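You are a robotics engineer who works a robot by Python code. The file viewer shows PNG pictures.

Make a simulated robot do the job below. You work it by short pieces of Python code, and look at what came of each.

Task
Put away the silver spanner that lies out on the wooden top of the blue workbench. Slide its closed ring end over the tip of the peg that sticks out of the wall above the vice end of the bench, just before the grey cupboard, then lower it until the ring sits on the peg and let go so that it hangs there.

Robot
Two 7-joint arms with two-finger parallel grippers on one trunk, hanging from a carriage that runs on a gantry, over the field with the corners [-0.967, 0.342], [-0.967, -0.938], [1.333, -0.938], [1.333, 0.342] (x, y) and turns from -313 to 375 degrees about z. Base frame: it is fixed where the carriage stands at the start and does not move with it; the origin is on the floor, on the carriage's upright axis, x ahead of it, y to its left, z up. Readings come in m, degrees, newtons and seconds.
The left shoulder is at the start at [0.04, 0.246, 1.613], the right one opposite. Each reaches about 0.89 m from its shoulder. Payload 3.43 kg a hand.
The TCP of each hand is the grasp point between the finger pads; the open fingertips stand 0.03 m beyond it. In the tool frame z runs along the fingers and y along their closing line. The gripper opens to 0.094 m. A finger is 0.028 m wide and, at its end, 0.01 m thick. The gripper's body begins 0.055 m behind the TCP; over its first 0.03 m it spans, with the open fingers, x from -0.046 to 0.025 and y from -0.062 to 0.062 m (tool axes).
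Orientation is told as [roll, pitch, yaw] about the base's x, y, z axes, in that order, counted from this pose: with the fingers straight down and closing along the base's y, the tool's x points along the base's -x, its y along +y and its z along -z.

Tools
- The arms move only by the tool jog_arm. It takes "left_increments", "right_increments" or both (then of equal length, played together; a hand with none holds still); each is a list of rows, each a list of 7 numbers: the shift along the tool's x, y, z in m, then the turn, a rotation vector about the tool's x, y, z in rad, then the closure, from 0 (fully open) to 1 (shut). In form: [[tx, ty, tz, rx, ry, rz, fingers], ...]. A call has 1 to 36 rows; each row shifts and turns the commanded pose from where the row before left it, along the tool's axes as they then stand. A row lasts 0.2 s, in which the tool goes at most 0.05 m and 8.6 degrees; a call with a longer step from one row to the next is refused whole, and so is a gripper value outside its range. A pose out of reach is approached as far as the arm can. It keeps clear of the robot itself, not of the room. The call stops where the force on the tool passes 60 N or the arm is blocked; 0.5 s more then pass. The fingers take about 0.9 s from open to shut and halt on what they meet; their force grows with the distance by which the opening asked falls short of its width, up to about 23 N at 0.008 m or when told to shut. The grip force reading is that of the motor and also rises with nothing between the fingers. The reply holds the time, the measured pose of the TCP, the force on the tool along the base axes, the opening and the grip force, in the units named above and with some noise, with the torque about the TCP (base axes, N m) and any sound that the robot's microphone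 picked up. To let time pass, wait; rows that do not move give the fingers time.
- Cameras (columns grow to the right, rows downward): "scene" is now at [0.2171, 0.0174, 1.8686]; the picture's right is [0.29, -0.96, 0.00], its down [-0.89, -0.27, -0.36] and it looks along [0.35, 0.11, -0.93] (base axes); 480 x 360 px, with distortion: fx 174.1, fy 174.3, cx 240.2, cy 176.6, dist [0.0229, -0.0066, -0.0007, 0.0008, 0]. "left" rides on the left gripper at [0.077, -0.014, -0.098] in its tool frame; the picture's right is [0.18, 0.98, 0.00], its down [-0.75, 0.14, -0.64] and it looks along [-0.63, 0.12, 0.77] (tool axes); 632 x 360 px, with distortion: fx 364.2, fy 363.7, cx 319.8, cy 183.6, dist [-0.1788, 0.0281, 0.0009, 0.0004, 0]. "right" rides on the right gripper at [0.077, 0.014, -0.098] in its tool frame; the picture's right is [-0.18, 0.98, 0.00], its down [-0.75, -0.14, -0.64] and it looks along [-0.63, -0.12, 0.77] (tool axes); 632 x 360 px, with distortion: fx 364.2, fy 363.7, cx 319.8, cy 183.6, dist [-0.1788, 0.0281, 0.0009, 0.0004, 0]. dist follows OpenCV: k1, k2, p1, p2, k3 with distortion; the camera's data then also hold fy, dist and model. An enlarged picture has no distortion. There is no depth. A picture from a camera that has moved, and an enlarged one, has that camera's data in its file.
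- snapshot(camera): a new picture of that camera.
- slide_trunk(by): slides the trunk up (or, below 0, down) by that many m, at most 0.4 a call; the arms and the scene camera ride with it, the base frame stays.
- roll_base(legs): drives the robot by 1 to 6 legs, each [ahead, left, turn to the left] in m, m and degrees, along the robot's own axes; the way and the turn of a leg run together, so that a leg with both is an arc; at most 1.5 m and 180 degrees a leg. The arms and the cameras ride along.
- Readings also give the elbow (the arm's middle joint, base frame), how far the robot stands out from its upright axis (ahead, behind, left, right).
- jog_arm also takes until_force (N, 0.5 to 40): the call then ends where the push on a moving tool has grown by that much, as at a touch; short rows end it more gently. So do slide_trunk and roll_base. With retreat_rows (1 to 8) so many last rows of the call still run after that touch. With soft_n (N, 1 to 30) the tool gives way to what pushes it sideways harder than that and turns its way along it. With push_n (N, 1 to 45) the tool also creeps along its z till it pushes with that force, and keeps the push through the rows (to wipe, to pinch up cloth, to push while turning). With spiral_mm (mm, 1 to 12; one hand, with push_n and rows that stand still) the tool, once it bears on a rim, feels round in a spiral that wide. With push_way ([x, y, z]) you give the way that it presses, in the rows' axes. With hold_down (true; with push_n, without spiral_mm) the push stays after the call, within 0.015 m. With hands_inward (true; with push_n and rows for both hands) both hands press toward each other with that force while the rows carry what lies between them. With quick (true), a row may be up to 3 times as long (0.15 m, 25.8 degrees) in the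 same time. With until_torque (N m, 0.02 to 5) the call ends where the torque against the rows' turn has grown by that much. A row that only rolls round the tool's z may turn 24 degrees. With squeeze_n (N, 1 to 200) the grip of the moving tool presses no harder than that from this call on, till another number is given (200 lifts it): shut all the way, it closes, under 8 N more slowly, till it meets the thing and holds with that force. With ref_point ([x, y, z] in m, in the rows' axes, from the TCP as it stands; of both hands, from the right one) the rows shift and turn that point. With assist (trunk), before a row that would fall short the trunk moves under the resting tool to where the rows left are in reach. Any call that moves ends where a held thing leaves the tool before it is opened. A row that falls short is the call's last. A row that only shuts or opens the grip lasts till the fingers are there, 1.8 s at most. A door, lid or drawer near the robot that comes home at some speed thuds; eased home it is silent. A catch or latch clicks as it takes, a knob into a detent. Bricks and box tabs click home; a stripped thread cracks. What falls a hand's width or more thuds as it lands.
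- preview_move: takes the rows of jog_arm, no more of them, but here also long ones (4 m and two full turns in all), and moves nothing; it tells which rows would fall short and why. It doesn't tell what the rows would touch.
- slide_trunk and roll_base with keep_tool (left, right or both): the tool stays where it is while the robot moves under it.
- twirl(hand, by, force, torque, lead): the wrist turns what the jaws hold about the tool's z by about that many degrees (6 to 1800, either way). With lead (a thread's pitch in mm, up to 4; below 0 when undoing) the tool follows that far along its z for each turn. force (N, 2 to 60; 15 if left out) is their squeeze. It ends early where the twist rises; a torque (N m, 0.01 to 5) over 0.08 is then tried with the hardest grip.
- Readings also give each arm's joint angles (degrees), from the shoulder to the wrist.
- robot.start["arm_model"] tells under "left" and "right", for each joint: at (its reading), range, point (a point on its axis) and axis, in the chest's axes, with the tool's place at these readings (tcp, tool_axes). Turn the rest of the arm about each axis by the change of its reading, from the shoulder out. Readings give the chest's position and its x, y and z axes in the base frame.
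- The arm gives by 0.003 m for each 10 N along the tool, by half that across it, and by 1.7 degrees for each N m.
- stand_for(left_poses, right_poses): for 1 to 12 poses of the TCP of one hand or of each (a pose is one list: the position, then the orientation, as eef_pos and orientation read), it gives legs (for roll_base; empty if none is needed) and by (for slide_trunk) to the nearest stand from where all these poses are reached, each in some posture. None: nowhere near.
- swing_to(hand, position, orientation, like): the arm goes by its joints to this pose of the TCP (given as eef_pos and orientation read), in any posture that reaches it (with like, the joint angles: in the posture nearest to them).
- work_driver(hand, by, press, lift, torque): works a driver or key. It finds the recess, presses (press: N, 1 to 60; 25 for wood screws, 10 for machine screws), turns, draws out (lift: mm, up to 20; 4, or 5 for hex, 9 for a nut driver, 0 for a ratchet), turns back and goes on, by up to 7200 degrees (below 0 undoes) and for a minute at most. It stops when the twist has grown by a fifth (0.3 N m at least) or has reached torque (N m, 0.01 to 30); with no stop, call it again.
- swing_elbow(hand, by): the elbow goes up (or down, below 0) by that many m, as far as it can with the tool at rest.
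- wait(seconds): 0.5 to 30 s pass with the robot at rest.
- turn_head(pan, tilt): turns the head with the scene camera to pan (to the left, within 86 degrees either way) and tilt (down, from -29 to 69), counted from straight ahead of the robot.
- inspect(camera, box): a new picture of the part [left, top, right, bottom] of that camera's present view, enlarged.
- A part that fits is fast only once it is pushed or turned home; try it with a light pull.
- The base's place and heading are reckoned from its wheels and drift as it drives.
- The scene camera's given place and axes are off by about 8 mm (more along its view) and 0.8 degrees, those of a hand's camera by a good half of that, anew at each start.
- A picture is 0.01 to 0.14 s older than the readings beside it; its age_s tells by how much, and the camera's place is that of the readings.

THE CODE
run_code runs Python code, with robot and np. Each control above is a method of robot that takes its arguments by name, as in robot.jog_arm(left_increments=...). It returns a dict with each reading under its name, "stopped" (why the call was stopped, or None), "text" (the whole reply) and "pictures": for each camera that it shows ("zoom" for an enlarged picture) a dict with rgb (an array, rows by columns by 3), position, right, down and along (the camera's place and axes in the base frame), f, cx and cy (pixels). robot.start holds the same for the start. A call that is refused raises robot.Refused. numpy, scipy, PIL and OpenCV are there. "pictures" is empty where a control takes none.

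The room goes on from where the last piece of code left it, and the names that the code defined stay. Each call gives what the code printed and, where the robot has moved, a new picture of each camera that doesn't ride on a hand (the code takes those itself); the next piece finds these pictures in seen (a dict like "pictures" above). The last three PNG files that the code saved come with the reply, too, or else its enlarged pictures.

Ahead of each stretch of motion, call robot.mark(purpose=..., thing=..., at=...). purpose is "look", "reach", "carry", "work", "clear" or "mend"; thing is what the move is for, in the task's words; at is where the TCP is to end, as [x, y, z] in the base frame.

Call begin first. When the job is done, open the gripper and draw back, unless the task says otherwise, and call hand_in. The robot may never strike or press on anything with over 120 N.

Request:
begin()

```text
The code runs in /workdir/runs/start0.
t: 0.0
left_eef_pos: [0.4168, 0.2016, 1.1121]
left_orientation: [-0.1, 0.0, 0.0]
left_wrist_force: [0.6, -0.4, 0.7]
left_wrist_torque: [-0.02, 0.01, -0.03]
left_opening: 0.094
left_grasp_force: 0.0
left_joint angles: [-2.1, 0.9, -7.9, 101.8, 3.6, -99.6, 4.4]
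left_elbow: [0.0569, 0.2435, 1.2741]
right_eef_pos: [0.578, -0.2813, 1.1711]
right_orientation: [-0.1, 0.0, 0.0]
right_wrist_force: [-0.9, -0.8, -0.4]
right_wrist_torque: [0.0, 0.03, 0.01]
right_opening: 0.0941
right_grasp_force: 0.1
right_joint angles: [26.0, 1.6, 3.5, 74.9, -0.3, -100.9, -3.6]
right_elbow: [0.2191, -0.259, 1.3254]
trunk travel left (down, up): [-0.766, 0.015]
robot x, y, heading: [0.0025, -0.0004, 0.1]
stands out: [0.622, 0.094, 0.306, 0.344]
chest position: [0.0, -0.0005, 1.6126]
chest axes: [[1.0, 0.0, 0.0], [0.0, 1.0, 0.0], [0.0, 0.0, 1.0]]
head pan, tilt: [16.9, 68.8]
at 0 s; pictures: scene
```

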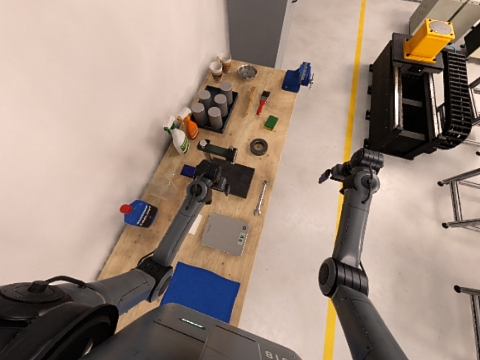

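```python
from PIL import Image
import json
print(robot.start.keys())
print(robot.start['text'])
print(json.dumps(robot.start['arm_model']))
s=robot.start['pictures']['scene']
print({k:v for k,v in s.items() if k!='rgb'})
def save(p,name,scale=1):
    im=Image.fromarray(np.asarray(p['rgb']).astype(np.uint8))
    if scale!=1: im=im.resize((int(im.width*scale),int(im.height*scale)),Image.LANCZOS)
    im.save(name)
z1=robot.inspect(camera='scene',box=[220,160,300,230])['pictures']['zoom']
z2=robot.inspect(camera='scene',box=[160,0,320,120])['pictures']['zoom']
save(s,'s.png',2.5);save(z1,'z1.png');save(z2,'z2.png')
print({k:v for k,v in z1.items() if k!='rgb'},z1['rgb'].shape)
```

```text
dict_keys(['stopped', 'text', 't', 'left_eef_pos', 'left_orientation', 'left_wrist_force', 'left_wrist_torque', 'left_opening', 'left_grasp_force', 'left_joint angles', 'left_elbow', 'right_eef_pos', 'right_orientation', 'right_wrist_force', 'right_wrist_torque', 'right_opening', 'right_grasp_force', 'right_joint angles', 'right_elbow', 'trunk travel left (down, up)', 'robot x, y, heading', 'stands out', 'chest position', 'chest axes', 'head pan, tilt', 'pictures', 'arm_model'])
t: 0.0
left_eef_pos: [0.4168, 0.2016, 1.1121]
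left_orientation: [-0.1, 0.0, 0.0]
left_wrist_force: [0.6, -0.4, 0.7]
left_wrist_torque: [-0.02, 0.01, -0.03]
left_opening: 0.094
left_grasp_force: 0.0
left_joint angles: [-2.1, 0.9, -7.9, 101.8, 3.6, -99.6, 4.4]
left_elbow: [0.0569, 0.2435, 1.2741]
right_eef_pos: [0.578, -0.2813, 1.1711]
right_orientation: [-0.1, 0.0, 0.0]
right_wrist_force: [-0.9, -0.8, -0.4]
right_wrist_torque: [0.0, 0.03, 0.01]
right_opening: 0.0941
right_grasp_force: 0.1
right_joint angles: [26.0, 1.6, 3.5, 74.9, -0.3, -100.9, -3.6]
right_elbow: [0.2191, -0.259, 1.3254]
trunk travel left (down, up): [-0.766, 0.015]
robot x, y, heading: [0.0025, -0.0004, 0.1]
stands out: [0.622, 0.094, 0.306, 0.344]
chest position: [0.0, -0.0005, 1.6126]
chest axes: [[1.0, 0.0, 0.0], [0.0, 1.0, 0.0], [0.0, 0.0, 1.0]]
head pan, tilt: [16.9, 68.8]
{"left": {"at": [-2.08, 0.89, -7.9, 101.8, 3.58, -99.64, 4.4], "range": [[-66.0, 170.0], [-23.0, 147.0], [-147.0, 147.0], [2.0, 144.0], [-84.0, 84.0], [-115.0, 115.0], [-172.0, 172.0]], "point": [[0.04, 0.1732, 0.0], [0.04, 0.2462, 0.0], [0.0363, 0.2478, -0.1015], [0.0586, 0.2472, -0.3397], [0.3402, 0.2078, -0.3232], [0.417, 0.2019, -0.3102], [0.417, 0.2019, -0.3652]], "axis": [[0.0, -1.0, 0.0], [0.9993, 0.0, -0.0363], [0.0363, -0.0156, 0.9992], [-0.1379, -0.9904, -0.0105], [-0.1669, 0.0128, 0.9859], [-0.0767, -0.9971, 0.0], [0.0, 0.0, 1.0]], "slides": [false, false, false, false, false, false, false], "tcp": [0.417, 0.2019, -0.5002], "tool_axes": [[-1.0, 0.0, 0.0], [0.0, 1.0, 0.0], [0.0, 0.0, -1.0]]}, "right": {"at": [26.02, 1.64, 3.47, 74.88, -0.28, -100.94, -3.56], "range": [[-66.0, 170.0], [-23.0, 147.0], [-147.0, 147.0], [2.0, 144.0], [-84.0, 84.0], [-115.0, 115.0], [-172.0, 172.0]], "point": [[0.04, -0.1732, 0.0], [0.04, -0.2462, 0.0], [0.0846, -0.2491, -0.0913], [0.2166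, -0.2577, -0.2906], [0.4998, -0.2768, -0.2676], [0.5764, -0.2815, -0.2527], [0.5764, -0.2815, -0.3077]], "axis": [[0.0, -1.0, 0.0], [-0.8987, 0.0, -0.4386], [0.4384, -0.0286, -0.8983], [-0.0669, -0.9978, -0.0009], [0.1895, -0.0118, -0.9818], [-0.0621, -0.9981, 0.0], [0.0001, 0.0, -1.0]], "slides": [false, false, false, false, false, false, false], "tcp": [0.5764, -0.2815, -0.4427], "tool_axes": [[-1.0, 0.0, -0.0001], [0.0, 1.0, 0.0], [0.0001, 0.0, -1.0]]}}
{'position': array([0.2171, 0.0174, 1.8686]), 'right': array([ 0.2901, -0.957 ,  0.    ]), 'down': array([-0.892 , -0.2704, -0.3624]), 'along': array([ 0.3468,  0.1051, -0.932 ]), 'f': 174.1, 'cx': 240.2, 'cy': 176.6, 'fy': 174.3, 'dist': array([ 0.0229, -0.0066, -0.0007,  0.0008,  0.    ]), 'model': 'radial', 'age_s': 0.035}
{'position': array([0.2171, 0.0174, 1.8686]), 'right': array([ 0.2901, -0.957 ,  0.    ]), 'down': array([-0.892 , -0.2704, -0.3624]), 'along': array([ 0.3468,  0.1051, -0.932 ]), 'f': 893.3, 'cx': 138.9, 'cy': 85.0, 'age_s': 0.035} (358, 480, 3)
at 0 s; pictures: s.png, z1.png, z2.png
```

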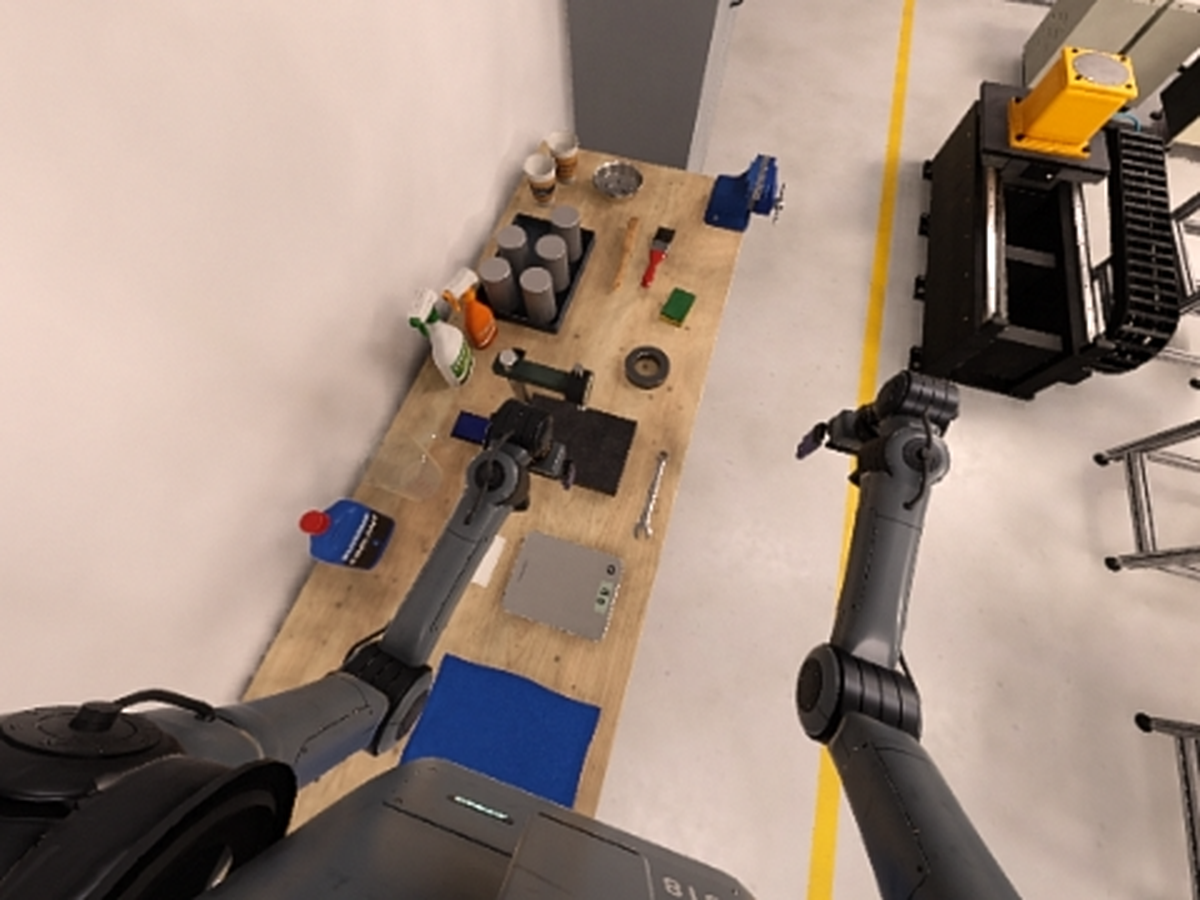

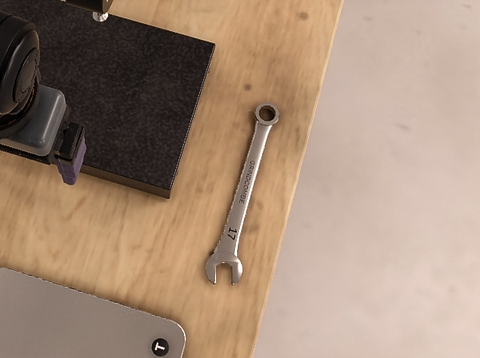

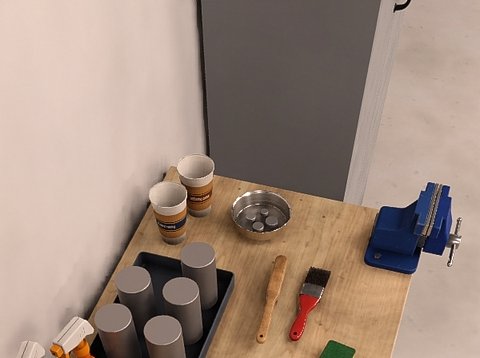

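```python
import cv2
def ray(p,u,v):
    f=p['f'];fy=p.get('fy',f)
    if 'dist' in p and p['dist'] is not None:
        K=np.array([[f,0,p['cx']],[0,fy,p['cy']],[0,0,1.]])
        x,y=cv2.undistortPointsIter(np.array([[[u,v]]],float),K,np.array(p['dist'],float),None,None,(cv2.TERM_CRITERIA_COUNT|cv2.TERM_CRITERIA_EPS,100,1e-10))[0,0]
    else:
        x=(u-p['cx'])/f;y=(v-p['cy'])/fy
    d=x*np.array(p['right'])+y*np.array(p['down'])+np.array(p['along'])
    return np.array(p['position'],float),d/np.linalg.norm(d)
def onplane(p,u,v,val,ax=2):
    o,d=ray(p,u,v);return o+d*(val-o[ax])/d[ax]
def proj(p,X):
    X=np.array(X,float)-np.array(p['position']);z=X@p['along'];x=X@p['right']/z;y=X@p['down']/z
    if 'dist' in p and p['dist'] is not None:
        k1,k2,p1,p2,k3=p['dist'];r2=x*x+y*y;k=1+k1*r2+k2*r2*r2+k3*r2**3
        x,y=x*k+2*p1*x*y+p2*(r2+2*x*x),y*k+p1*(r2+2*y*y)+2*p2*x*y
    return np.array([p['cx']+p['f']*x,p['cy']+p.get('fy',p['f'])*y])
def tri(rays):
    A=np.zeros((3,3));b=np.zeros(3)
    for o,d in rays:
        M=np.eye(3)-np.outer(d,d);A+=M;b+=M@o
    X=np.linalg.solve(A,b)
    return X,[float(np.linalg.norm(np.cross(X-o,d))) for o,d in rays]
np.set_printoptions(precision=4,suppress=True)
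s0=s
zs0=robot.inspect(camera='scene',box=[230,175,290,220])['pictures']['zoom']
l0=robot.snapshot(camera='left')['pictures']['left']
r0=robot.snapshot(camera='right')['pictures']['right']
save(zs0,'z1.png',2);save(l0,'l.png',1.5);save(r0,'r.png',1.5)
for z in (0.8,0.85,0.9):
    print(z,onplane(z1,266,114,z),onplane(z1,224,270,z),onplane(z2,171,166,z))
```

```text
0.8 [ 0.6237 -0.0277  0.8   ] [ 0.4184 -0.0272  0.8   ] [1.6503 0.6684 0.8   ]
0.85 [ 0.6047 -0.0256  0.85  ] [ 0.409  -0.0251  0.85  ] [1.5832 0.6379 0.85  ]
0.9 [ 0.5857 -0.0235  0.9   ] [ 0.3996 -0.0231  0.9   ] [1.5161 0.6075 0.9   ]
at 0 s; pictures: z1.png, l.png, r.png
```

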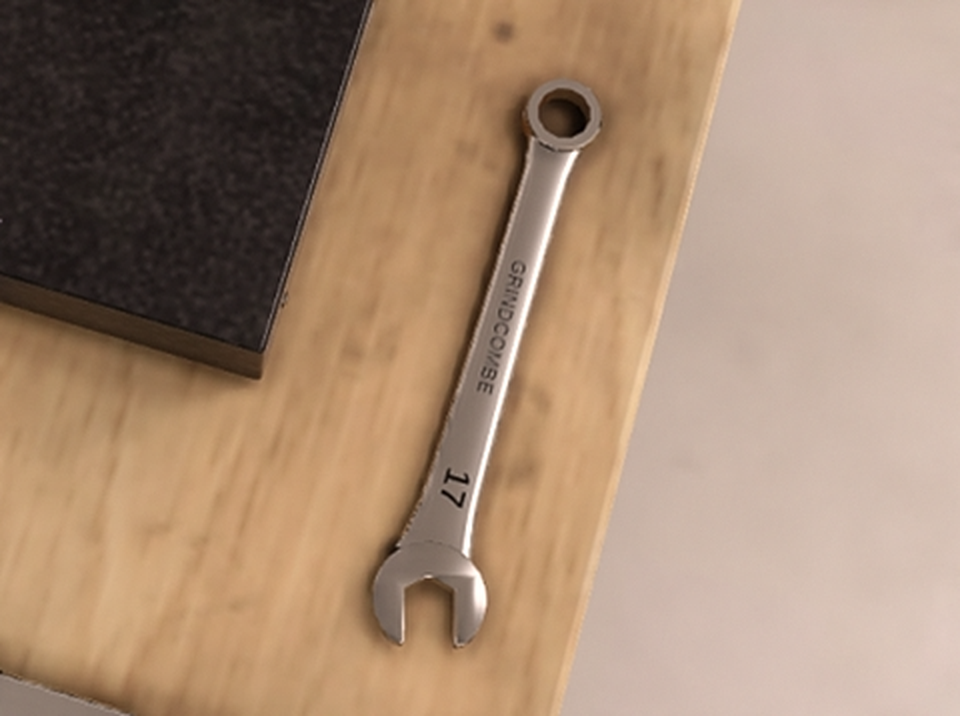

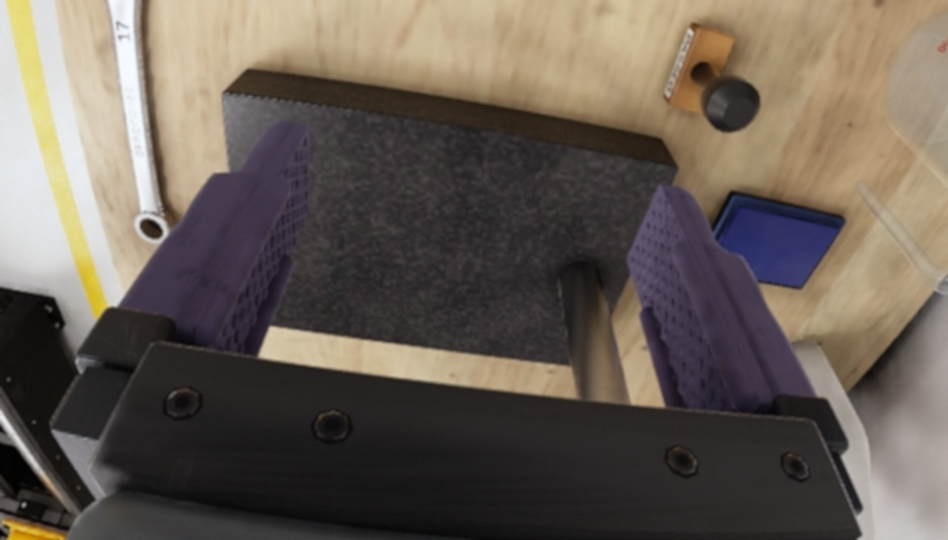

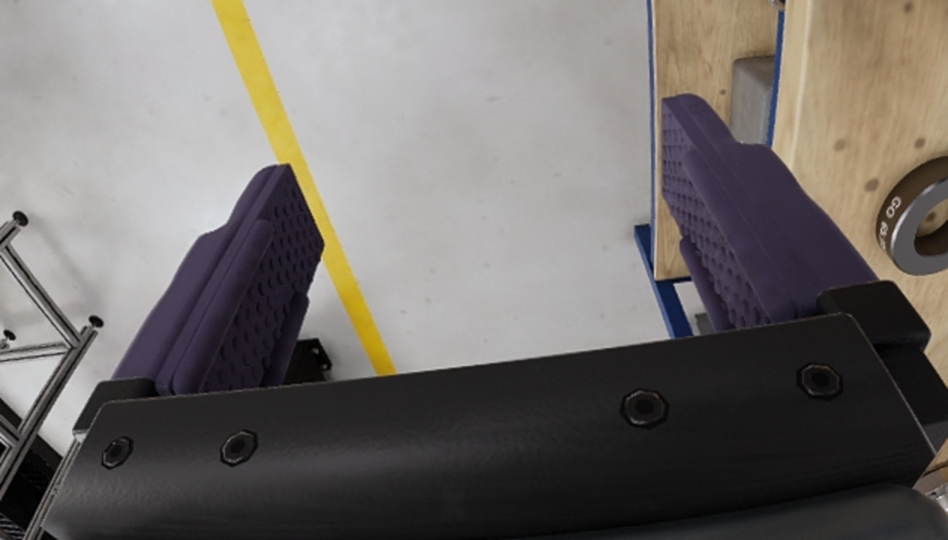

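```python
print(tri([ray(zs0,563/2,114/2),ray(l0,151/1.5,227/1.5)]))
print(tri([ray(zs0,456/2,488/2),ray(l0,123/1.5,32/1.5)]))
print(tri([ray(zs0,263/2,352/2),ray(l0,223/1.5,93/1.5)]))
print(tri([ray(zs0,259/2,379/2),ray(l0,248/1.5,69/1.5)]))
robot.mark(purpose='look',thing='peg on the wall',at=[1.4,0.55,1.35])
r=robot.turn_head(pan=22,tilt=35)
print(r['text'])
s1=robot.snapshot(camera='scene')['pictures']['scene']
save(s1,'s.png',2.5)
```

```text
(array([ 0.5976, -0.021 ,  0.8867]), [0.0070611851357414955, 0.007061185135741301])
(array([ 0.4513, -0.0218,  0.8753]), [0.00549208185210732, 0.005492081852107206])
(array([0.4716, 0.0588, 0.9078]), [0.006342310826613935, 0.006342310826613816])
(array([0.4725, 0.0587, 0.8639]), [0.006058328123854741, 0.0060583281238547355])
t: 1.4
left_eef_pos: [0.4168, 0.2016, 1.1121]
left_orientation: [-0.1, 0.0, 0.0]
left_wrist_force: [0.1, 0.9, 0.1]
left_wrist_torque: [0.01, -0.03, -0.01]
left_opening: 0.094
left_grasp_force: 0.0
left_joint angles: [-2.1, 0.9, -7.9, 101.8, 3.6, -99.6, 4.4]
left_elbow: [0.0569, 0.2435, 1.2741]
right_eef_pos: [0.578, -0.2813, 1.1711]
right_orientation: [-0.1, 0.0, 0.0]
right_wrist_force: [-0.5, -0.7, -0.3]
right_wrist_torque: [0.0, 0.0, 0.03]
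right_opening: 0.0941
right_grasp_force: 0.0
right_joint angles: [26.0, 1.6, 3.5, 74.9, -0.3, -100.9, -3.6]
right_elbow: [0.2191, -0.259, 1.3254]
trunk travel left (down, up): [-0.766, 0.015]
robot x, y, heading: [0.0025, -0.0004, 0.1]
stands out: [0.622, 0.094, 0.306, 0.344]
chest position: [0.0, -0.0005, 1.6126]
chest axes: [[1.0, 0.0, 0.0], [0.0, 1.0, 0.0], [0.0, 0.0, 1.0]]
head pan, tilt: [21.9, 35.0]
at 1 s; pictures: scene, s.png
```

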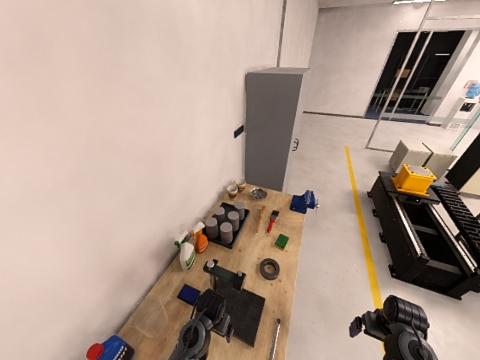

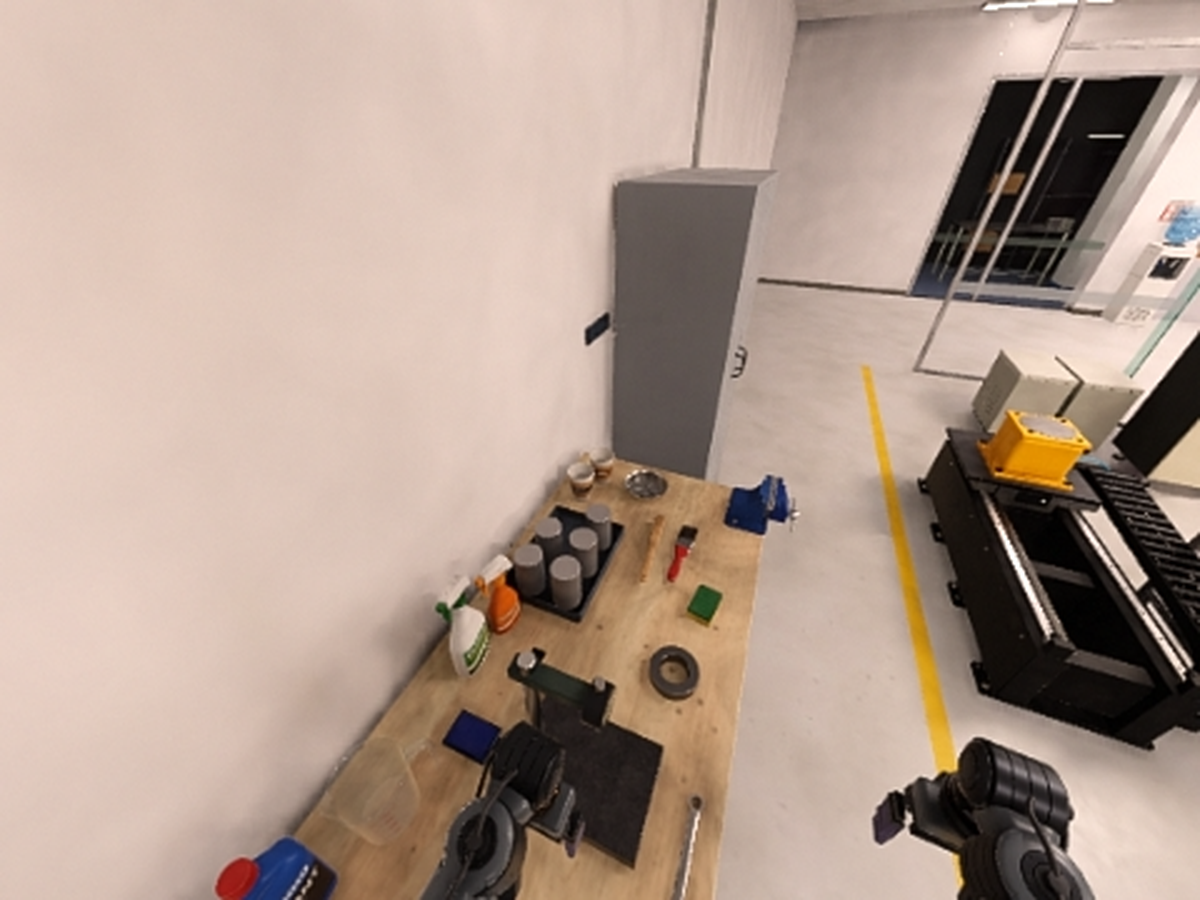

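```python
zp1=robot.inspect(camera='scene',box=[215,113,263,149])['pictures']['zoom']
zp2=robot.inspect(camera='scene',box=[185,110,345,230])['pictures']['zoom']
zs1=robot.inspect(camera='scene',box=[235,299,315,359])['pictures']['zoom']
save(zp1,'z1.png',2);save(zp2,'z2.png',2);save(zs1,'z3.png',2)
for p in (zp1,zp2,zs1): print({k:v for k,v in p.items() if k!='rgb'},p['rgb'].shape)
```

```text
{'position': array([0.2496, 0.0361, 1.9161]), 'right': array([ 0.3735, -0.9276,  0.    ]), 'down': array([-0.532 , -0.2142, -0.8192]), 'along': array([ 0.7599,  0.3059, -0.5735]), 'f': 1741.4, 'cx': 251.9, 'cy': 633.3, 'age_s': 0.027} (358, 480, 3)
{'position': array([0.2496, 0.0361, 1.9161]), 'right': array([ 0.3735, -0.9276,  0.    ]), 'down': array([-0.532 , -0.2142, -0.8192]), 'along': array([ 0.7599,  0.3059, -0.5735]), 'f': 522.2, 'cx': 166.9, 'cy': 198.5, 'age_s': 0.027} (358, 480, 3)
{'position': array([0.2496, 0.0361, 1.9161]), 'right': array([ 0.3735, -0.9276,  0.    ]), 'down': array([-0.532 , -0.2142, -0.8192]), 'along': array([ 0.7599,  0.3059, -0.5735]), 'f': 1056.5, 'cx': 32.0, 'cy': -732.6, 'age_s': 0.027} (358, 480, 3)
at 1 s; pictures: z1.png, z2.png, z3.png
```

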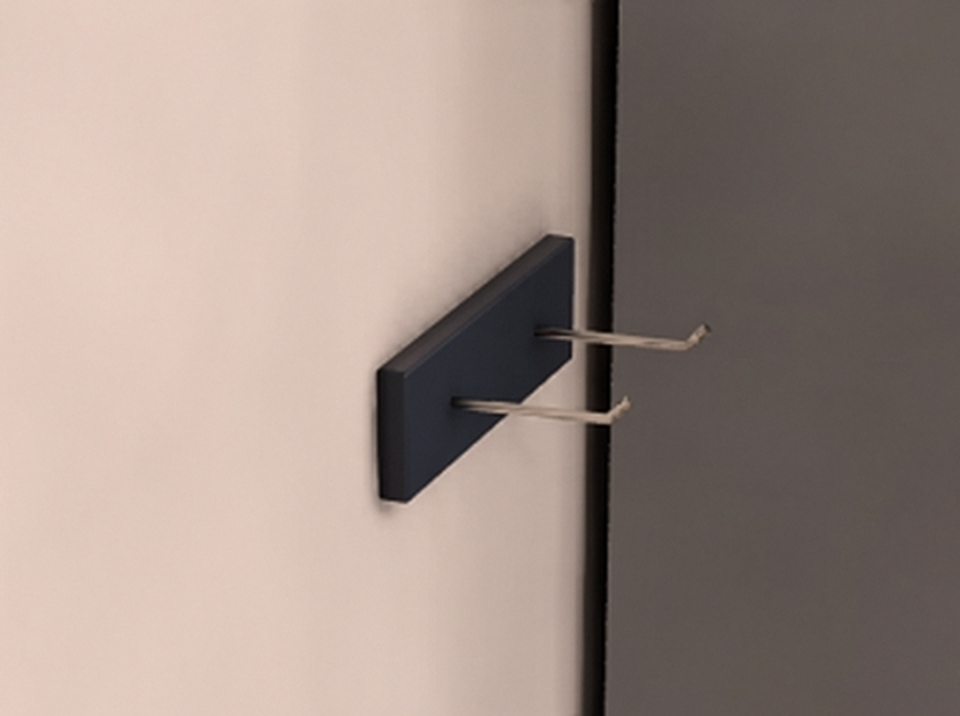

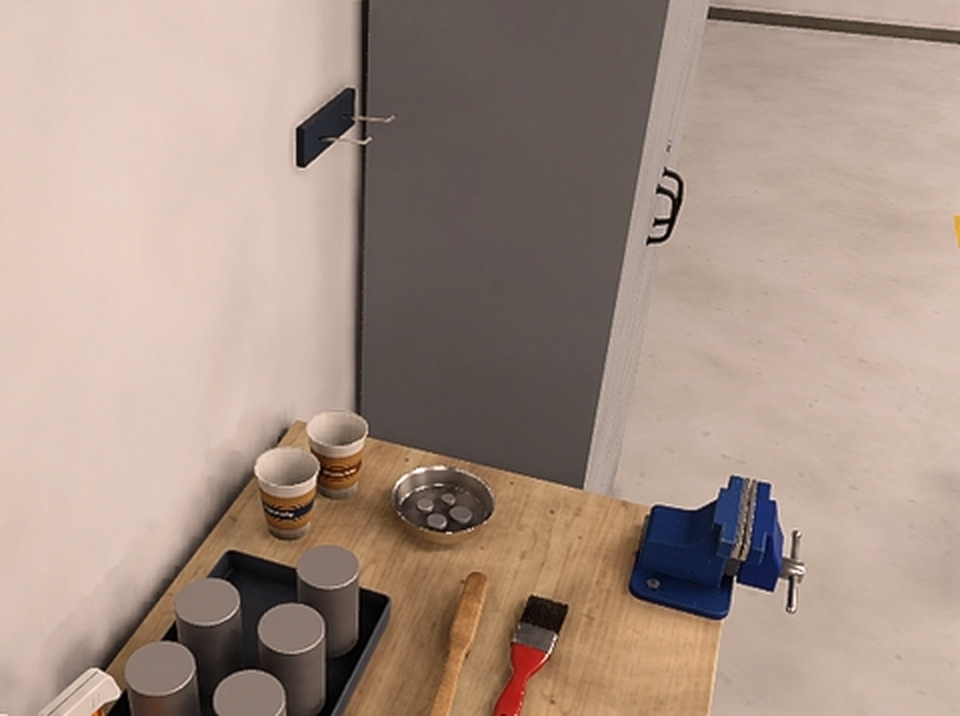

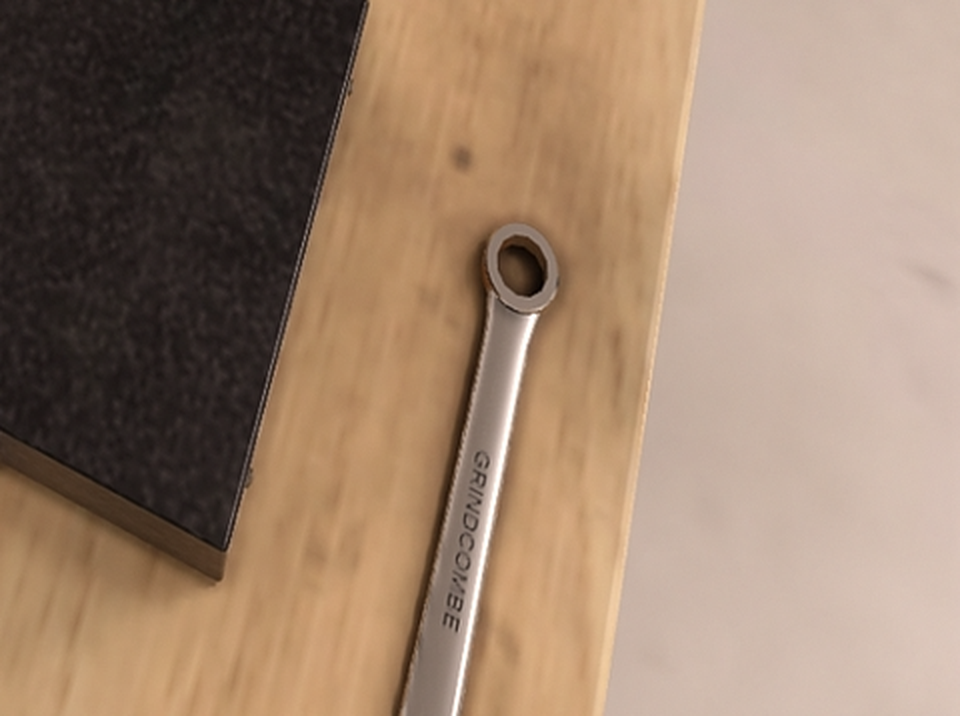

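```python
for z in (0.86,0.88): print('corner',onplane(zp2,299/2,421/2,z),onplane(z2,171,166,z), onplane(zp2,640/2,503/2,z))
for y in (0.60,0.63,0.66):
    print(y,[onplane(zp1,u/2,v/2,y,1) for u,v in [(455,403),(537,331),(405,373),(573,238),(407,501),(572,358)]])
a=robot.inspect(camera='scene',box=[100,40,260,160])['pictures']['zoom']
b=robot.inspect(camera='scene',box=[60,130,240,265])['pictures']['zoom']
c=robot.inspect(camera='scene',box=[228,120,256,141])['pictures']['zoom']
save(a,'z1.png',2);save(b,'z2.png',2);save(c,'z3.png',2)
```

```text
corner [1.5605 0.6278 0.86  ] [1.5698 0.6318 0.86  ] [1.561  0.0557 0.86  ]
corner [1.5357 0.6166 0.88  ] [1.543  0.6197 0.88  ] [1.5362 0.0554 0.88  ]
0.6 [array([1.5935, 0.6   , 1.3547]), array([1.691 , 0.6   , 1.3541]), array([1.5397, 0.6   , 1.3869]), array([1.7359, 0.6   , 1.383 ]), array([1.5396, 0.6   , 1.3304]), array([1.7364, 0.6   , 1.3257])]
0.63 [array([1.665 , 0.63  , 1.3248]), array([1.7676, 0.63  , 1.3242]), array([1.6084, 0.63  , 1.3588]), array([1.815 , 0.63  , 1.3547]), array([1.6082, 0.63  , 1.2992]), array([1.8155, 0.63  , 1.2943])]
0.66 [array([1.7365, 0.66  , 1.295 ]), array([1.8443, 0.66  , 1.2942]), array([1.677 , 0.66  , 1.3306]), array([1.894 , 0.66  , 1.3263]), array([1.6768, 0.66  , 1.2681]), array([1.8946, 0.66  , 1.2628])]
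at 1 s; pictures: z1.png, z2.png, z3.png
```

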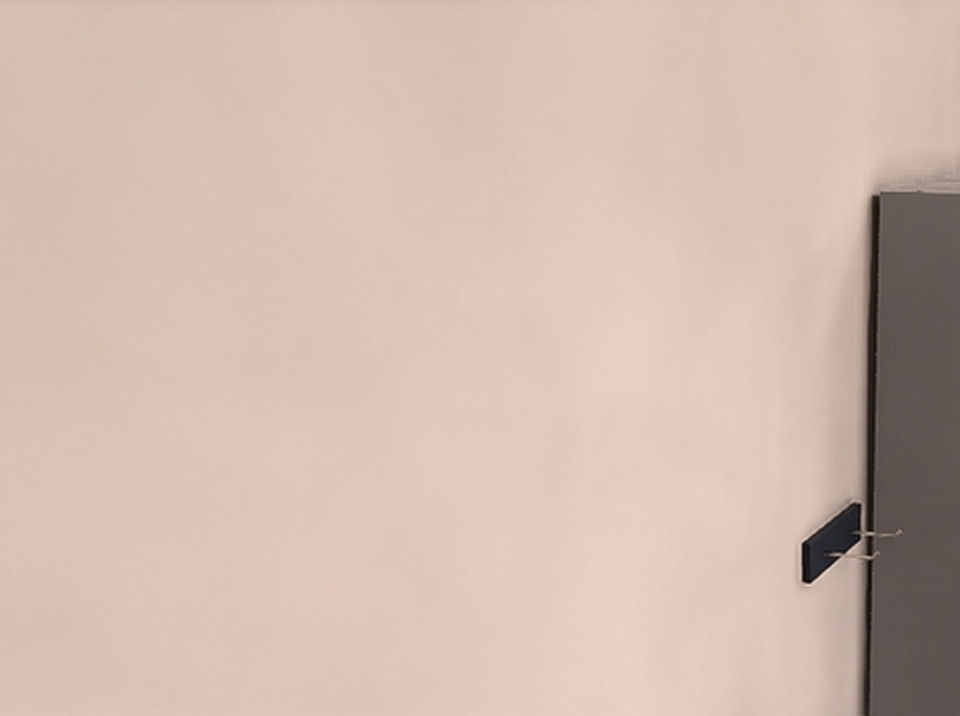

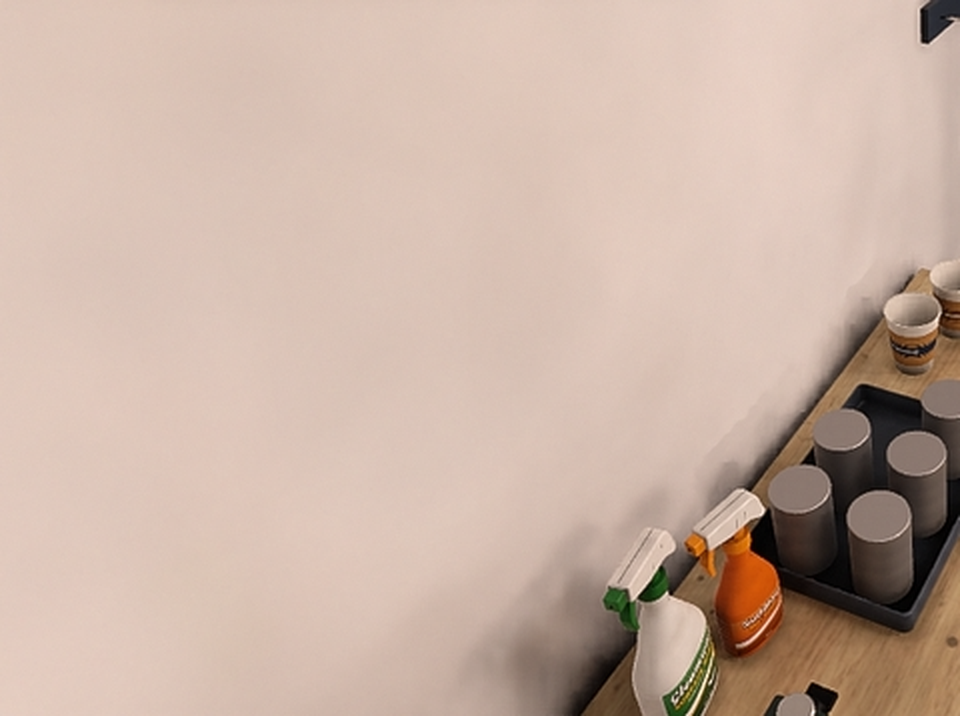

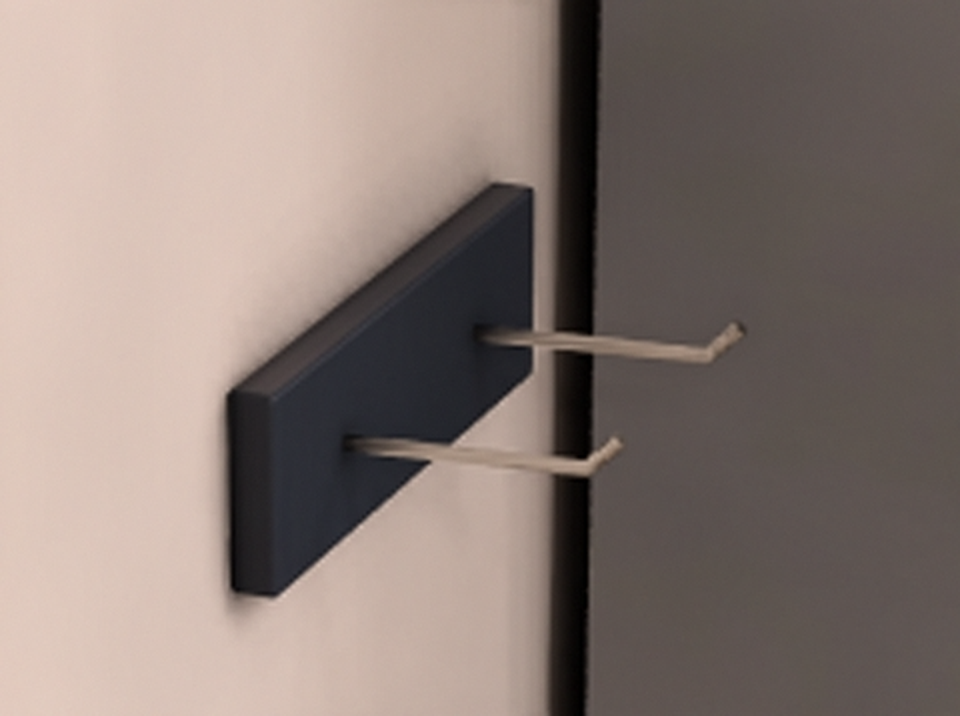

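```python
a=robot.inspect(camera='scene',box=[170,235,290,325])['pictures']['zoom']
b=robot.inspect(camera='scene',box=[165,170,325,290])['pictures']['zoom']
save(a,'z1.png',2);save(b,'z2.png',2)
print(robot.stand_for(right_poses=[[0.54,-0.023,0.895,0,0,0],[0.54,-0.023,1.1,0,0,0]])['text'])
from scipy.spatial.transform import Rotation as Rot
R0=np.diag([-1.,1,-1])
def Rof(rpy): return Rot.from_euler('xyz',rpy,degrees=True).as_matrix()@R0
def rpyof(R): return Rot.from_matrix(R@R0.T).as_euler('xyz',degrees=True)
print(Rof([0,-90,90]))
print(robot.stand_for(right_poses=[[1.64,0.42,1.28,0,-90,90],[1.64,0.58,1.27,0,-90,90]])['text'])
```

```text
legs: []
by: -0.4
[[ 0. -1.  0.]
 [-0.  0.  1.]
 [-1.  0. -0.]]
legs: [[1.2, 0.3389, 0.0]]
by: -0.1
at 1 s; pictures: scene, z1.png, z2.png
```

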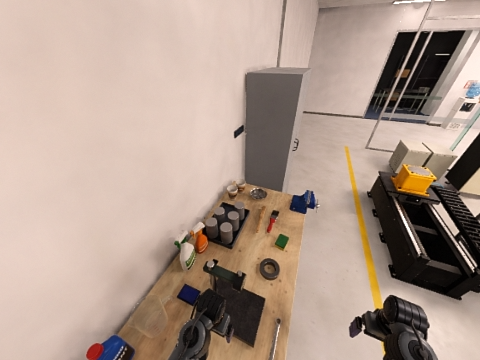

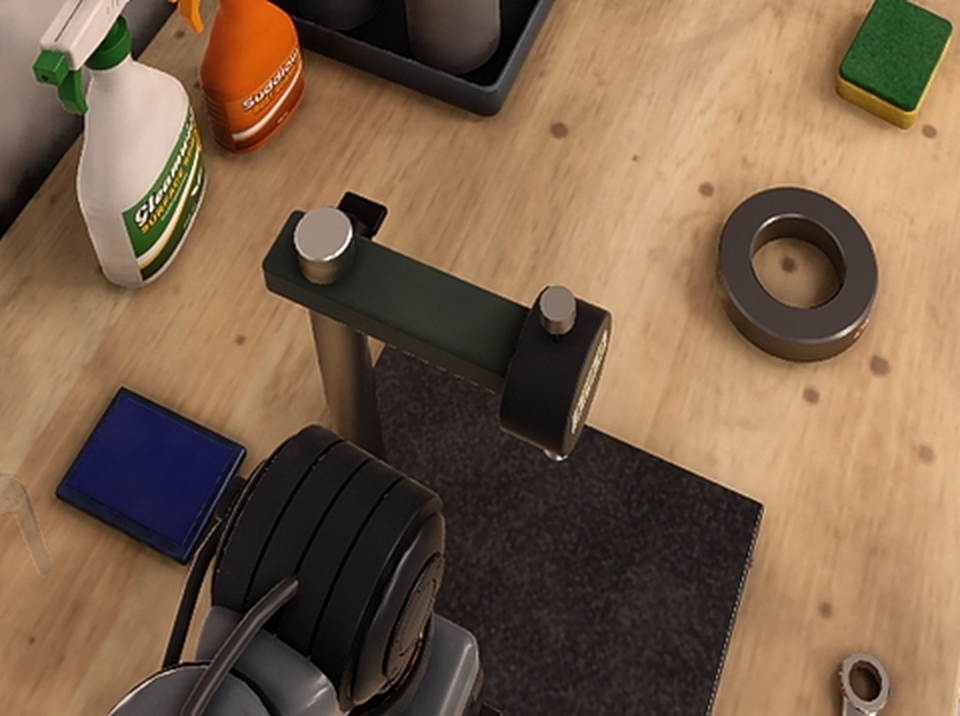

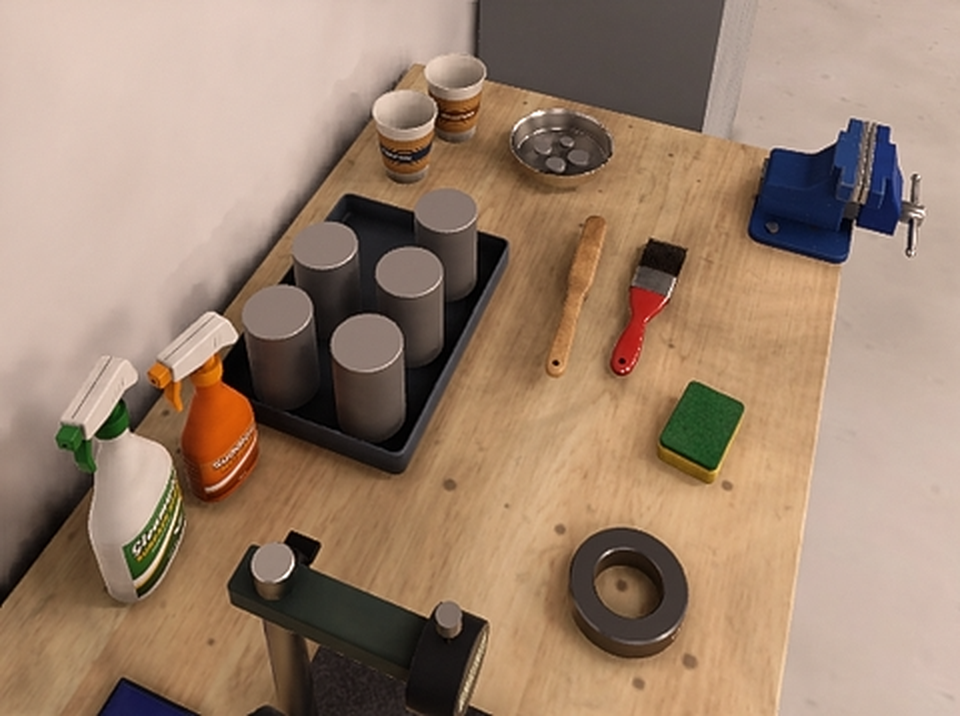

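```python
col=onplane(l0,579/1.5,275/1.5,0.905);print('col',col)
print('col top',onplane(a,323/2,235/2,col[0],0))
bb=onplane(b,140/2,560/2,0.87);print(bb,onplane(b,100/2,385/2,bb[0],0))
bb=onplane(b,370/2,412/2,0.875);print(bb,onplane(b,367/2,343/2,bb[0],0))
print('cupboard',onplane(zp2,365/2,300/2,0.64,1),onplane(zp2,612/2,320/2,1.9,0))
from scipy.optimize import least_squares
AM=robot.start['arm_model']
def fk(h,q):
    m=AM[h];R=np.eye(3);t=np.zeros(3);pts=[]
    for i in range(7):
        p=np.array(m['point'][i]);ax=np.array(m['axis'][i]);ax=ax/np.linalg.norm(ax)
        pts.append(R@p+t)
        Ri=Rot.from_rotvec(ax*np.radians(q[i]-m['at'][i])).as_matrix()
        t=R@(p-Ri@p)+t;R=R@Ri
    return R@np.array(m['tcp'])+t,R@np.array(m['tool_axes']).T,np.array(pts)
def ik(h,P,R,base,q0=None):
    x,y,hd,z=base;Rb=Rot.from_euler('z',hd,degrees=True).as_matrix();o=np.array([x,y,z])
    Pc=Rb.T@(np.array(P)-o);Rc=Rb.T@R
    m=AM[h];q0=np.array(m['at'] if q0 is None else q0);rg=np.array(m['range'])
    def res(q):
        p,r,_=fk(h,q);return np.r_[(p-Pc)*10,Rot.from_matrix(r@Rc.T).as_rotvec()*2,(q-q0)*1e-4]
    s=least_squares(res,np.clip(q0,rg[:,0]+1e-3,rg[:,1]-1e-3),bounds=(rg[:,0],rg[:,1]))
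    p,r,pts=fk(h,s.x)
    return s.x.round(1),round(float(np.linalg.norm(p-Pc)),4),(Rb@pts[3]+o).round(3)
for base in [(0,0,0,1.613),(0.15,0,0,1.613),(0.2,0,0,1.613),(0.2,0.1,0,1.613),(0,0,0,1.45),(0.2,-0.1,30,1.613)]:
    print(base,ik('right',[0.54,-0.023,0.895],Rof([0,0,0]),base))
for base in [(1.3,-0.1,90,1.613),(1.3,-0.05,75,1.613),(1.2,0.05,60,1.613),(1.15,0.15,45,1.613)]:
    for y in (0.40,0.58):
        print(base,ik('right',[1.64,y,1.28],Rof([0,-90,90]),base,[10,5,0,90,0,0,0]))
```

```text
col [0.5773 0.3074 0.905 ]
col top [0.5773 0.3082 1.1669]
[0.6602 0.5434 0.87  ] [0.6602 0.5246 1.1621]
[0.9021 0.3998 0.875 ] [0.9021 0.3973 0.9975]
cupboard [1.9118 0.64   0.9084] [1.9    0.1731 0.9737]
(0, 0, 0, 1.613) (array([ 36.9, -15. , -19. ,  10.2,   0.1, -42.6,  24. ]), 0.0423, array([ 0.259, -0.149,  1.371]))
(0.15, 0, 0, 1.613) (array([ 11. , -13.7, -22.5,  43.2,  15.4, -57.8,  11.8]), 0.0, array([ 0.281, -0.154,  1.298]))
(0.2, 0, 0, 1.613) (array([  1.8, -11. , -26.9,  54.9,  18.4, -60.3,  11.6]), 0.0, array([ 0.278, -0.168,  1.284]))
(0.2, 0.1, 0, 1.613) (array([ -4.2,  -4.4, -16.6,  66.1,  11.9, -62.9,   5.7]), 0.0, array([ 0.245, -0.111,  1.275]))
(0, 0, 0, 1.45) (array([ 27.3, -13.4, -20.7,  50.8,  11.2, -80.8,  13.4]), 0.0, array([ 0.216, -0.157,  1.173]))
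(0.2, -0.1, 30, 1.613) (array([ -4.8, -11.6, -12.3,  64.4,  25. , -59.7,  19.6]), 0.0, array([ 0.323, -0.227,  1.281]))
(1.3, -0.1, 90, 1.613) (array([-20.8,   8.6,  10.8, 113. ,  -7. ,  -2.2,  12.1]), 0.0, array([ 1.602, -0.15 ,  1.29 ]))
(1.3, -0.1, 90, 1.613) (array([10.2,  9.5,  5.1, 82.4, -6.7, -2.5,  8.8]), 0.0, array([1.605, 0.03 , 1.29 ]))
(1.3, -0.05, 75, 1.613) (array([-15.6,   9.8,  -1.8, 111. , -10.5,  -3.1,   9.7]), 0.0, array([ 1.587, -0.148,  1.283]))
(1.3, -0.05, 75, 1.613) (array([14.4,  2.7, -5.9, 79. , -9.9, -2.3,  4.6]), 0.0, array([1.59 , 0.032, 1.293]))
(1.2, 0.05, 60, 1.613) (array([-11.6,  19.4,  -0.5, 107. , -24. ,   3.9,  19. ]), 0.0, array([ 1.514, -0.124,  1.294]))
(1.2, 0.05, 60, 1.613) (array([ 16.3,   7. ,  -9.4,  77.7, -22.6,   1. ,   9.6]), 0.0, array([1.527, 0.051, 1.298]))
(1.15, 0.15, 45, 1.613) (array([ -4.3,  25.2,  -5.1, 101.3, -34.3,  11.2,  22.4]), 0.0, array([ 1.458, -0.09 ,  1.304]))
(1.15, 0.15, 45, 1.613) (array([ 19.6,   7.9, -15.1,  75. , -32.5,   4.8,  11.6]), 0.0, array([1.48 , 0.077, 1.306]))
at 1 s; pictures: none, as the robot has not moved
```

```python
from scipy.spatial.transform import Slerp
from scipy.interpolate import PchipInterpolator
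last=r
def pose(h,r=None):
    r=r or last
    return np.array(r[h+'_eef_pos'],float),Rof(r[h+'_orientation'])
def rows_from(Ps,Rs,gs):
    out=[]
    for i in range(1,len(Ps)):
        t=Rs[i-1].T@(Ps[i]-Ps[i-1]);w=Rot.from_matrix(Rs[i-1].T@Rs[i]).as_rotvec()
        out.append([*map(float,t),*map(float,w),float(gs[i])])
    return out
def ease(n):
    v=np.minimum(1,np.minimum(np.arange(n)+0.7,n-1-np.arange(n)+0.7)/max(1,n/4));return np.r_[0,np.cumsum(v)/v.sum()]
def path(P0,R0_,P1,R1,g0,g1,n,via=None,rs=(0,1)):
    s=ease(n);P0=np.array(P0,float);P1=np.array(P1,float)
    ctrl=[P0]+[np.array(v,float) for v in (via or [])]+[P1]
    def bez(u):
        c=list(ctrl)
        while len(c)>1: c=[(1-u)*c[i]+u*c[i+1] for i in range(len(c)-1)]
        return c[0]
    us=np.linspace(0,1,300);B=np.array([bez(u) for u in us]);L=np.r_[0,np.cumsum(np.linalg.norm(np.diff(B,axis=0),axis=1))]+us*1e-9
    Ps=[bez(np.interp(x*L[-1],L,us)) for x in s]
    sl=Slerp([0,1],Rot.from_matrix([R0_,R1]));Rs=[sl(float(np.clip((x-rs[0])/(rs[1]-rs[0]),0,1))).as_matrix() for x in s]
    return rows_from(Ps,Rs,np.clip(g0+(g1-g0)*s,0,1))
def chk(rows):
    a=np.array(rows);return len(a),np.linalg.norm(a[:,:3],axis=1).max(),np.degrees(np.linalg.norm(a[:,3:6],axis=1).max())
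def show(r,h='right'):
    print('stopped:',r['stopped'],'t',r['t'])
    for k in ('eef_pos','orientation','wrist_force','wrist_torque','opening','grasp_force','joint angles','elbow'): print(' ',k,r[h+'_'+k])
    print('  base',r['robot x, y, heading'],'chest',r['chest position'])
for P,o in [([0.42,0.15,1.32],[0,-50,-55]),([0.44,0.14,1.31],[0,-55,-45]),([0.42,0.10,1.30],[0,-55,-50])]:
    print(ik('left',P,Rof(o),(0,0,0,1.613)))
PL,RL=pose('left');PR,RR=pose('right')
rl=path(PL,RL,[0.43,0.14,1.32],Rof([0,-55,-48]),0,0,12,via=[[0.40,0.20,1.27]])
rr=path(PR,RR,[0.52,-0.025,1.04],Rof([0,0,0]),0,0.45,12,via=[[0.54,-0.12,1.12]])
print(chk(rl),chk(rr))
print(robot.preview_move(left_increments=rl,right_increments=rr)['text'])
```

```text
(array([   0.6,  -23. ,    4.4,  130.3,   56.6, -115. , -113.9]), 0.0004, array([0.075, 0.116, 1.301]))
(array([   2.6,  -23. ,    1.4,  126.9,   84. , -108.3, -130.8]), 0.0001, array([0.085, 0.115, 1.303]))
(array([ -1.4,  28.1,  -9.4, 129. , -61.3, -35.1,  51.3]), 0.0, array([0.064, 0.401, 1.311]))
(12, np.float64(0.023980841331760056), np.float64(7.629006909985003)) (12, np.float64(0.031435341216883815), np.float64(0.010638297872340455))
left hand would fall short: row 10, 11, 12 (row 10: the arm would meet the robot's body; short by 0.019 m and 6.0 degrees; another posture of the arm reaches the last pose; with assist the robot looks for a place from which the rows are in reach)
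at 1 s; pictures: scene
```

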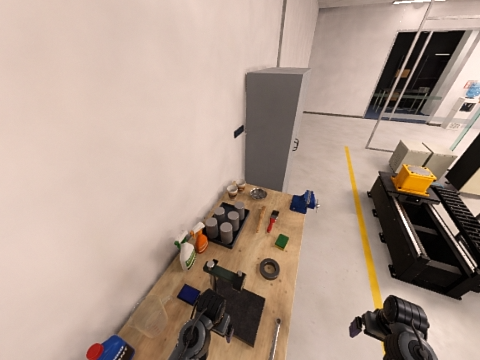

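```python
for P,o in [([0.48,0.14,1.31],[0,-50,-45]),([0.48,0.10,1.30],[0,-50,-50]),([0.50,0.12,1.30],[0,-68,-40]),([0.46,0.2,1.29],[0,-35,0])]:
    rl=path(PL,RL,P,Rof(o),0,0,13,via=[[0.40,0.20,1.28]],rs=(0.0,1))
    print(P,o,chk(rl),robot.preview_move(left_increments=rl)['text'])
```

```text
[0.48, 0.14, 1.31] [0, -50, -45] (13, np.float64(0.023256730352269175), np.float64(6.53494235531425)) left hand would fall short: row 7, 11, 12, 13 (row 7: the arm would meet the robot's body; short by 0.009 m and 2.0 degrees; another posture of the arm reaches the last pose; with assist the robot looks for a place from which the rows are in reach)
[0.48, 0.1, 1.3] [0, -50, -50] (13, np.float64(0.02457290559071292), np.float64(6.857018218778928)) left hand would fall short: row 7, 11, 12, 13 (row 7: the arm would meet the robot's body; short by 0.009 m and 3.0 degrees; another posture of the arm reaches the last pose; with assist the robot looks for a place from which the rows are in reach)
[0.5, 0.12, 1.3] [0, -68, -40] (13, np.float64(0.02447036012728324), np.float64(7.656381577545365)) left hand would fall short: row 6, 8, 9, 10, 11, 12, 13 (row 6: the arm would meet the robot's body; short by 0.023 m and 7.0 degrees; another posture of the arm reaches the last pose; with assist the robot looks for a place from which the rows are in reach)
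[0.46, 0.2, 1.29] [0, -35, 0] (13, np.float64(0.019449931770462475), np.float64(3.4522139531602862)) every row is in reach
at 1 s; pictures: scene
```

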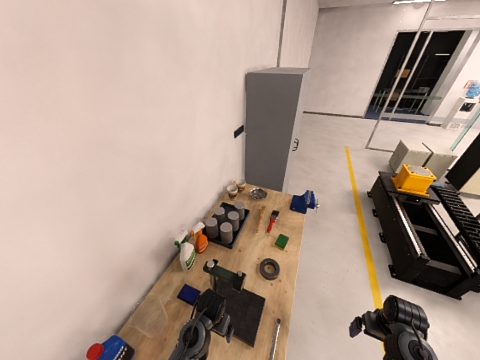

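```python
for P,o in [([0.47,0.17,1.30],[0,-45,-25]),([0.49,0.15,1.30],[0,-55,-25]),([0.50,0.14,1.30],[0,-65,-25]),([0.50,0.12,1.30],[0,-65,-20]),([0.46,0.17,1.29],[0,-35,-25])]:
    rl=path(PL,RL,P,Rof(o),0,0,12,via=[[0.44,0.19,1.24]],rs=(0.0,1))
    print(P,o,chk(rl),robot.preview_move(left_increments=rl,right_increments=rr)['text'])
```

```text
[0.47, 0.17, 1.3] [0, -45, -25] (12, np.float64(0.021136541182421226), np.float64(5.440617764947895)) left hand would fall short: row 10, 11 (row 10: the arm would meet the robot's body; short by 0.019 m and 5.0 degrees; another posture of the arm reaches the last pose; with assist the robot looks for a place from which the rows are in reach)
[0.49, 0.15, 1.3] [0, -55, -25] (12, np.float64(0.02249765315027353), np.float64(6.381842081524226)) left hand would fall short: row 7, 8, 9, 10, 11 (row 7: the arm would meet the robot's body; short by 0.02 m and 6.0 degrees; another posture of the arm reaches the last pose; with assist the robot looks for a place from which the rows are in reach)
[0.5, 0.14, 1.3] [0, -65, -25] (12, np.float64(0.023334352211989005), np.float64(7.3538732409059735)) every row is in reach
[0.5, 0.12, 1.3] [0, -65, -20] (12, np.float64(0.024213654650025406), np.float64(7.1986067401119325)) every row is in reach
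[0.46, 0.17, 1.29] [0, -35, -25] (12, np.float64(0.019835566674035698), np.float64(4.549492301035464)) every row is in reach
at 1 s; pictures: scene
```

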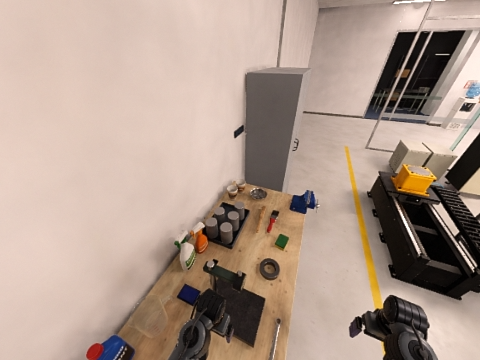

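```python
rl=path(PL,RL,[0.50,0.16,1.31],Rof([0,-65,-25]),0,0,12,via=[[0.44,0.19,1.24]])
t=robot.preview_move(left_increments=rl,right_increments=rr)['text'];print(t)
if not t.startswith('every'):
    rl=path(PL,RL,[0.50,0.14,1.30],Rof([0,-65,-25]),0,0,12,via=[[0.44,0.19,1.24]])
robot.mark(purpose='reach',thing='silver spanner',at=[0.52,-0.025,1.04])
last=robot.jog_arm(left_increments=rl,right_increments=rr)
show(last);show(last,'left')
r1=robot.snapshot(camera='right')['pictures']['right'];save(r1,'r.png',2)
```

```text
left hand would fall short: row 6, 7, 8, 9, 10, 11, 12 (row 6: the arm would meet the robot's body; short by 0.015 m and 5.0 degrees; another posture of the arm reaches the last pose; with assist the robot looks for a place from which the rows are in reach)
stopped: None t 4.9
  eef_pos [0.5193, -0.0243, 1.0414]
  orientation [0.3, 0.0, -0.1]
  wrist_force [-0.2, 0.1, 0.5]
  wrist_torque [0.03, 0.01, -0.02]
  opening 0.0523
  grasp_force 0.0
  joint angles [23.4, -12.1, -21.8, 54.1, 8.7, -80.0, 16.4]
  elbow [0.1964, -0.1634, 1.3233]
  base [0.0025, -0.0004, 0.1] chest [0.0, -0.0004, 1.6124]
stopped: None t 4.9
  eef_pos [0.4998, 0.1405, 1.3012]
  orientation [0.1, -64.7, -24.9]
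  wrist_force [0.3, 0.2, 0.2]
  wrist_torque [0.03, 0.01, 0.04]
  opening 0.094
  grasp_force 0.1
  joint angles [-9.9, -8.5, 7.5, 122.9, -41.0, -46.9, 9.7]
  elbow [0.0116, 0.2003, 1.2798]
  base [0.0025, -0.0004, 0.1] chest [0.0, -0.0004, 1.6124]
at 5 s; pictures: scene, r.png
```

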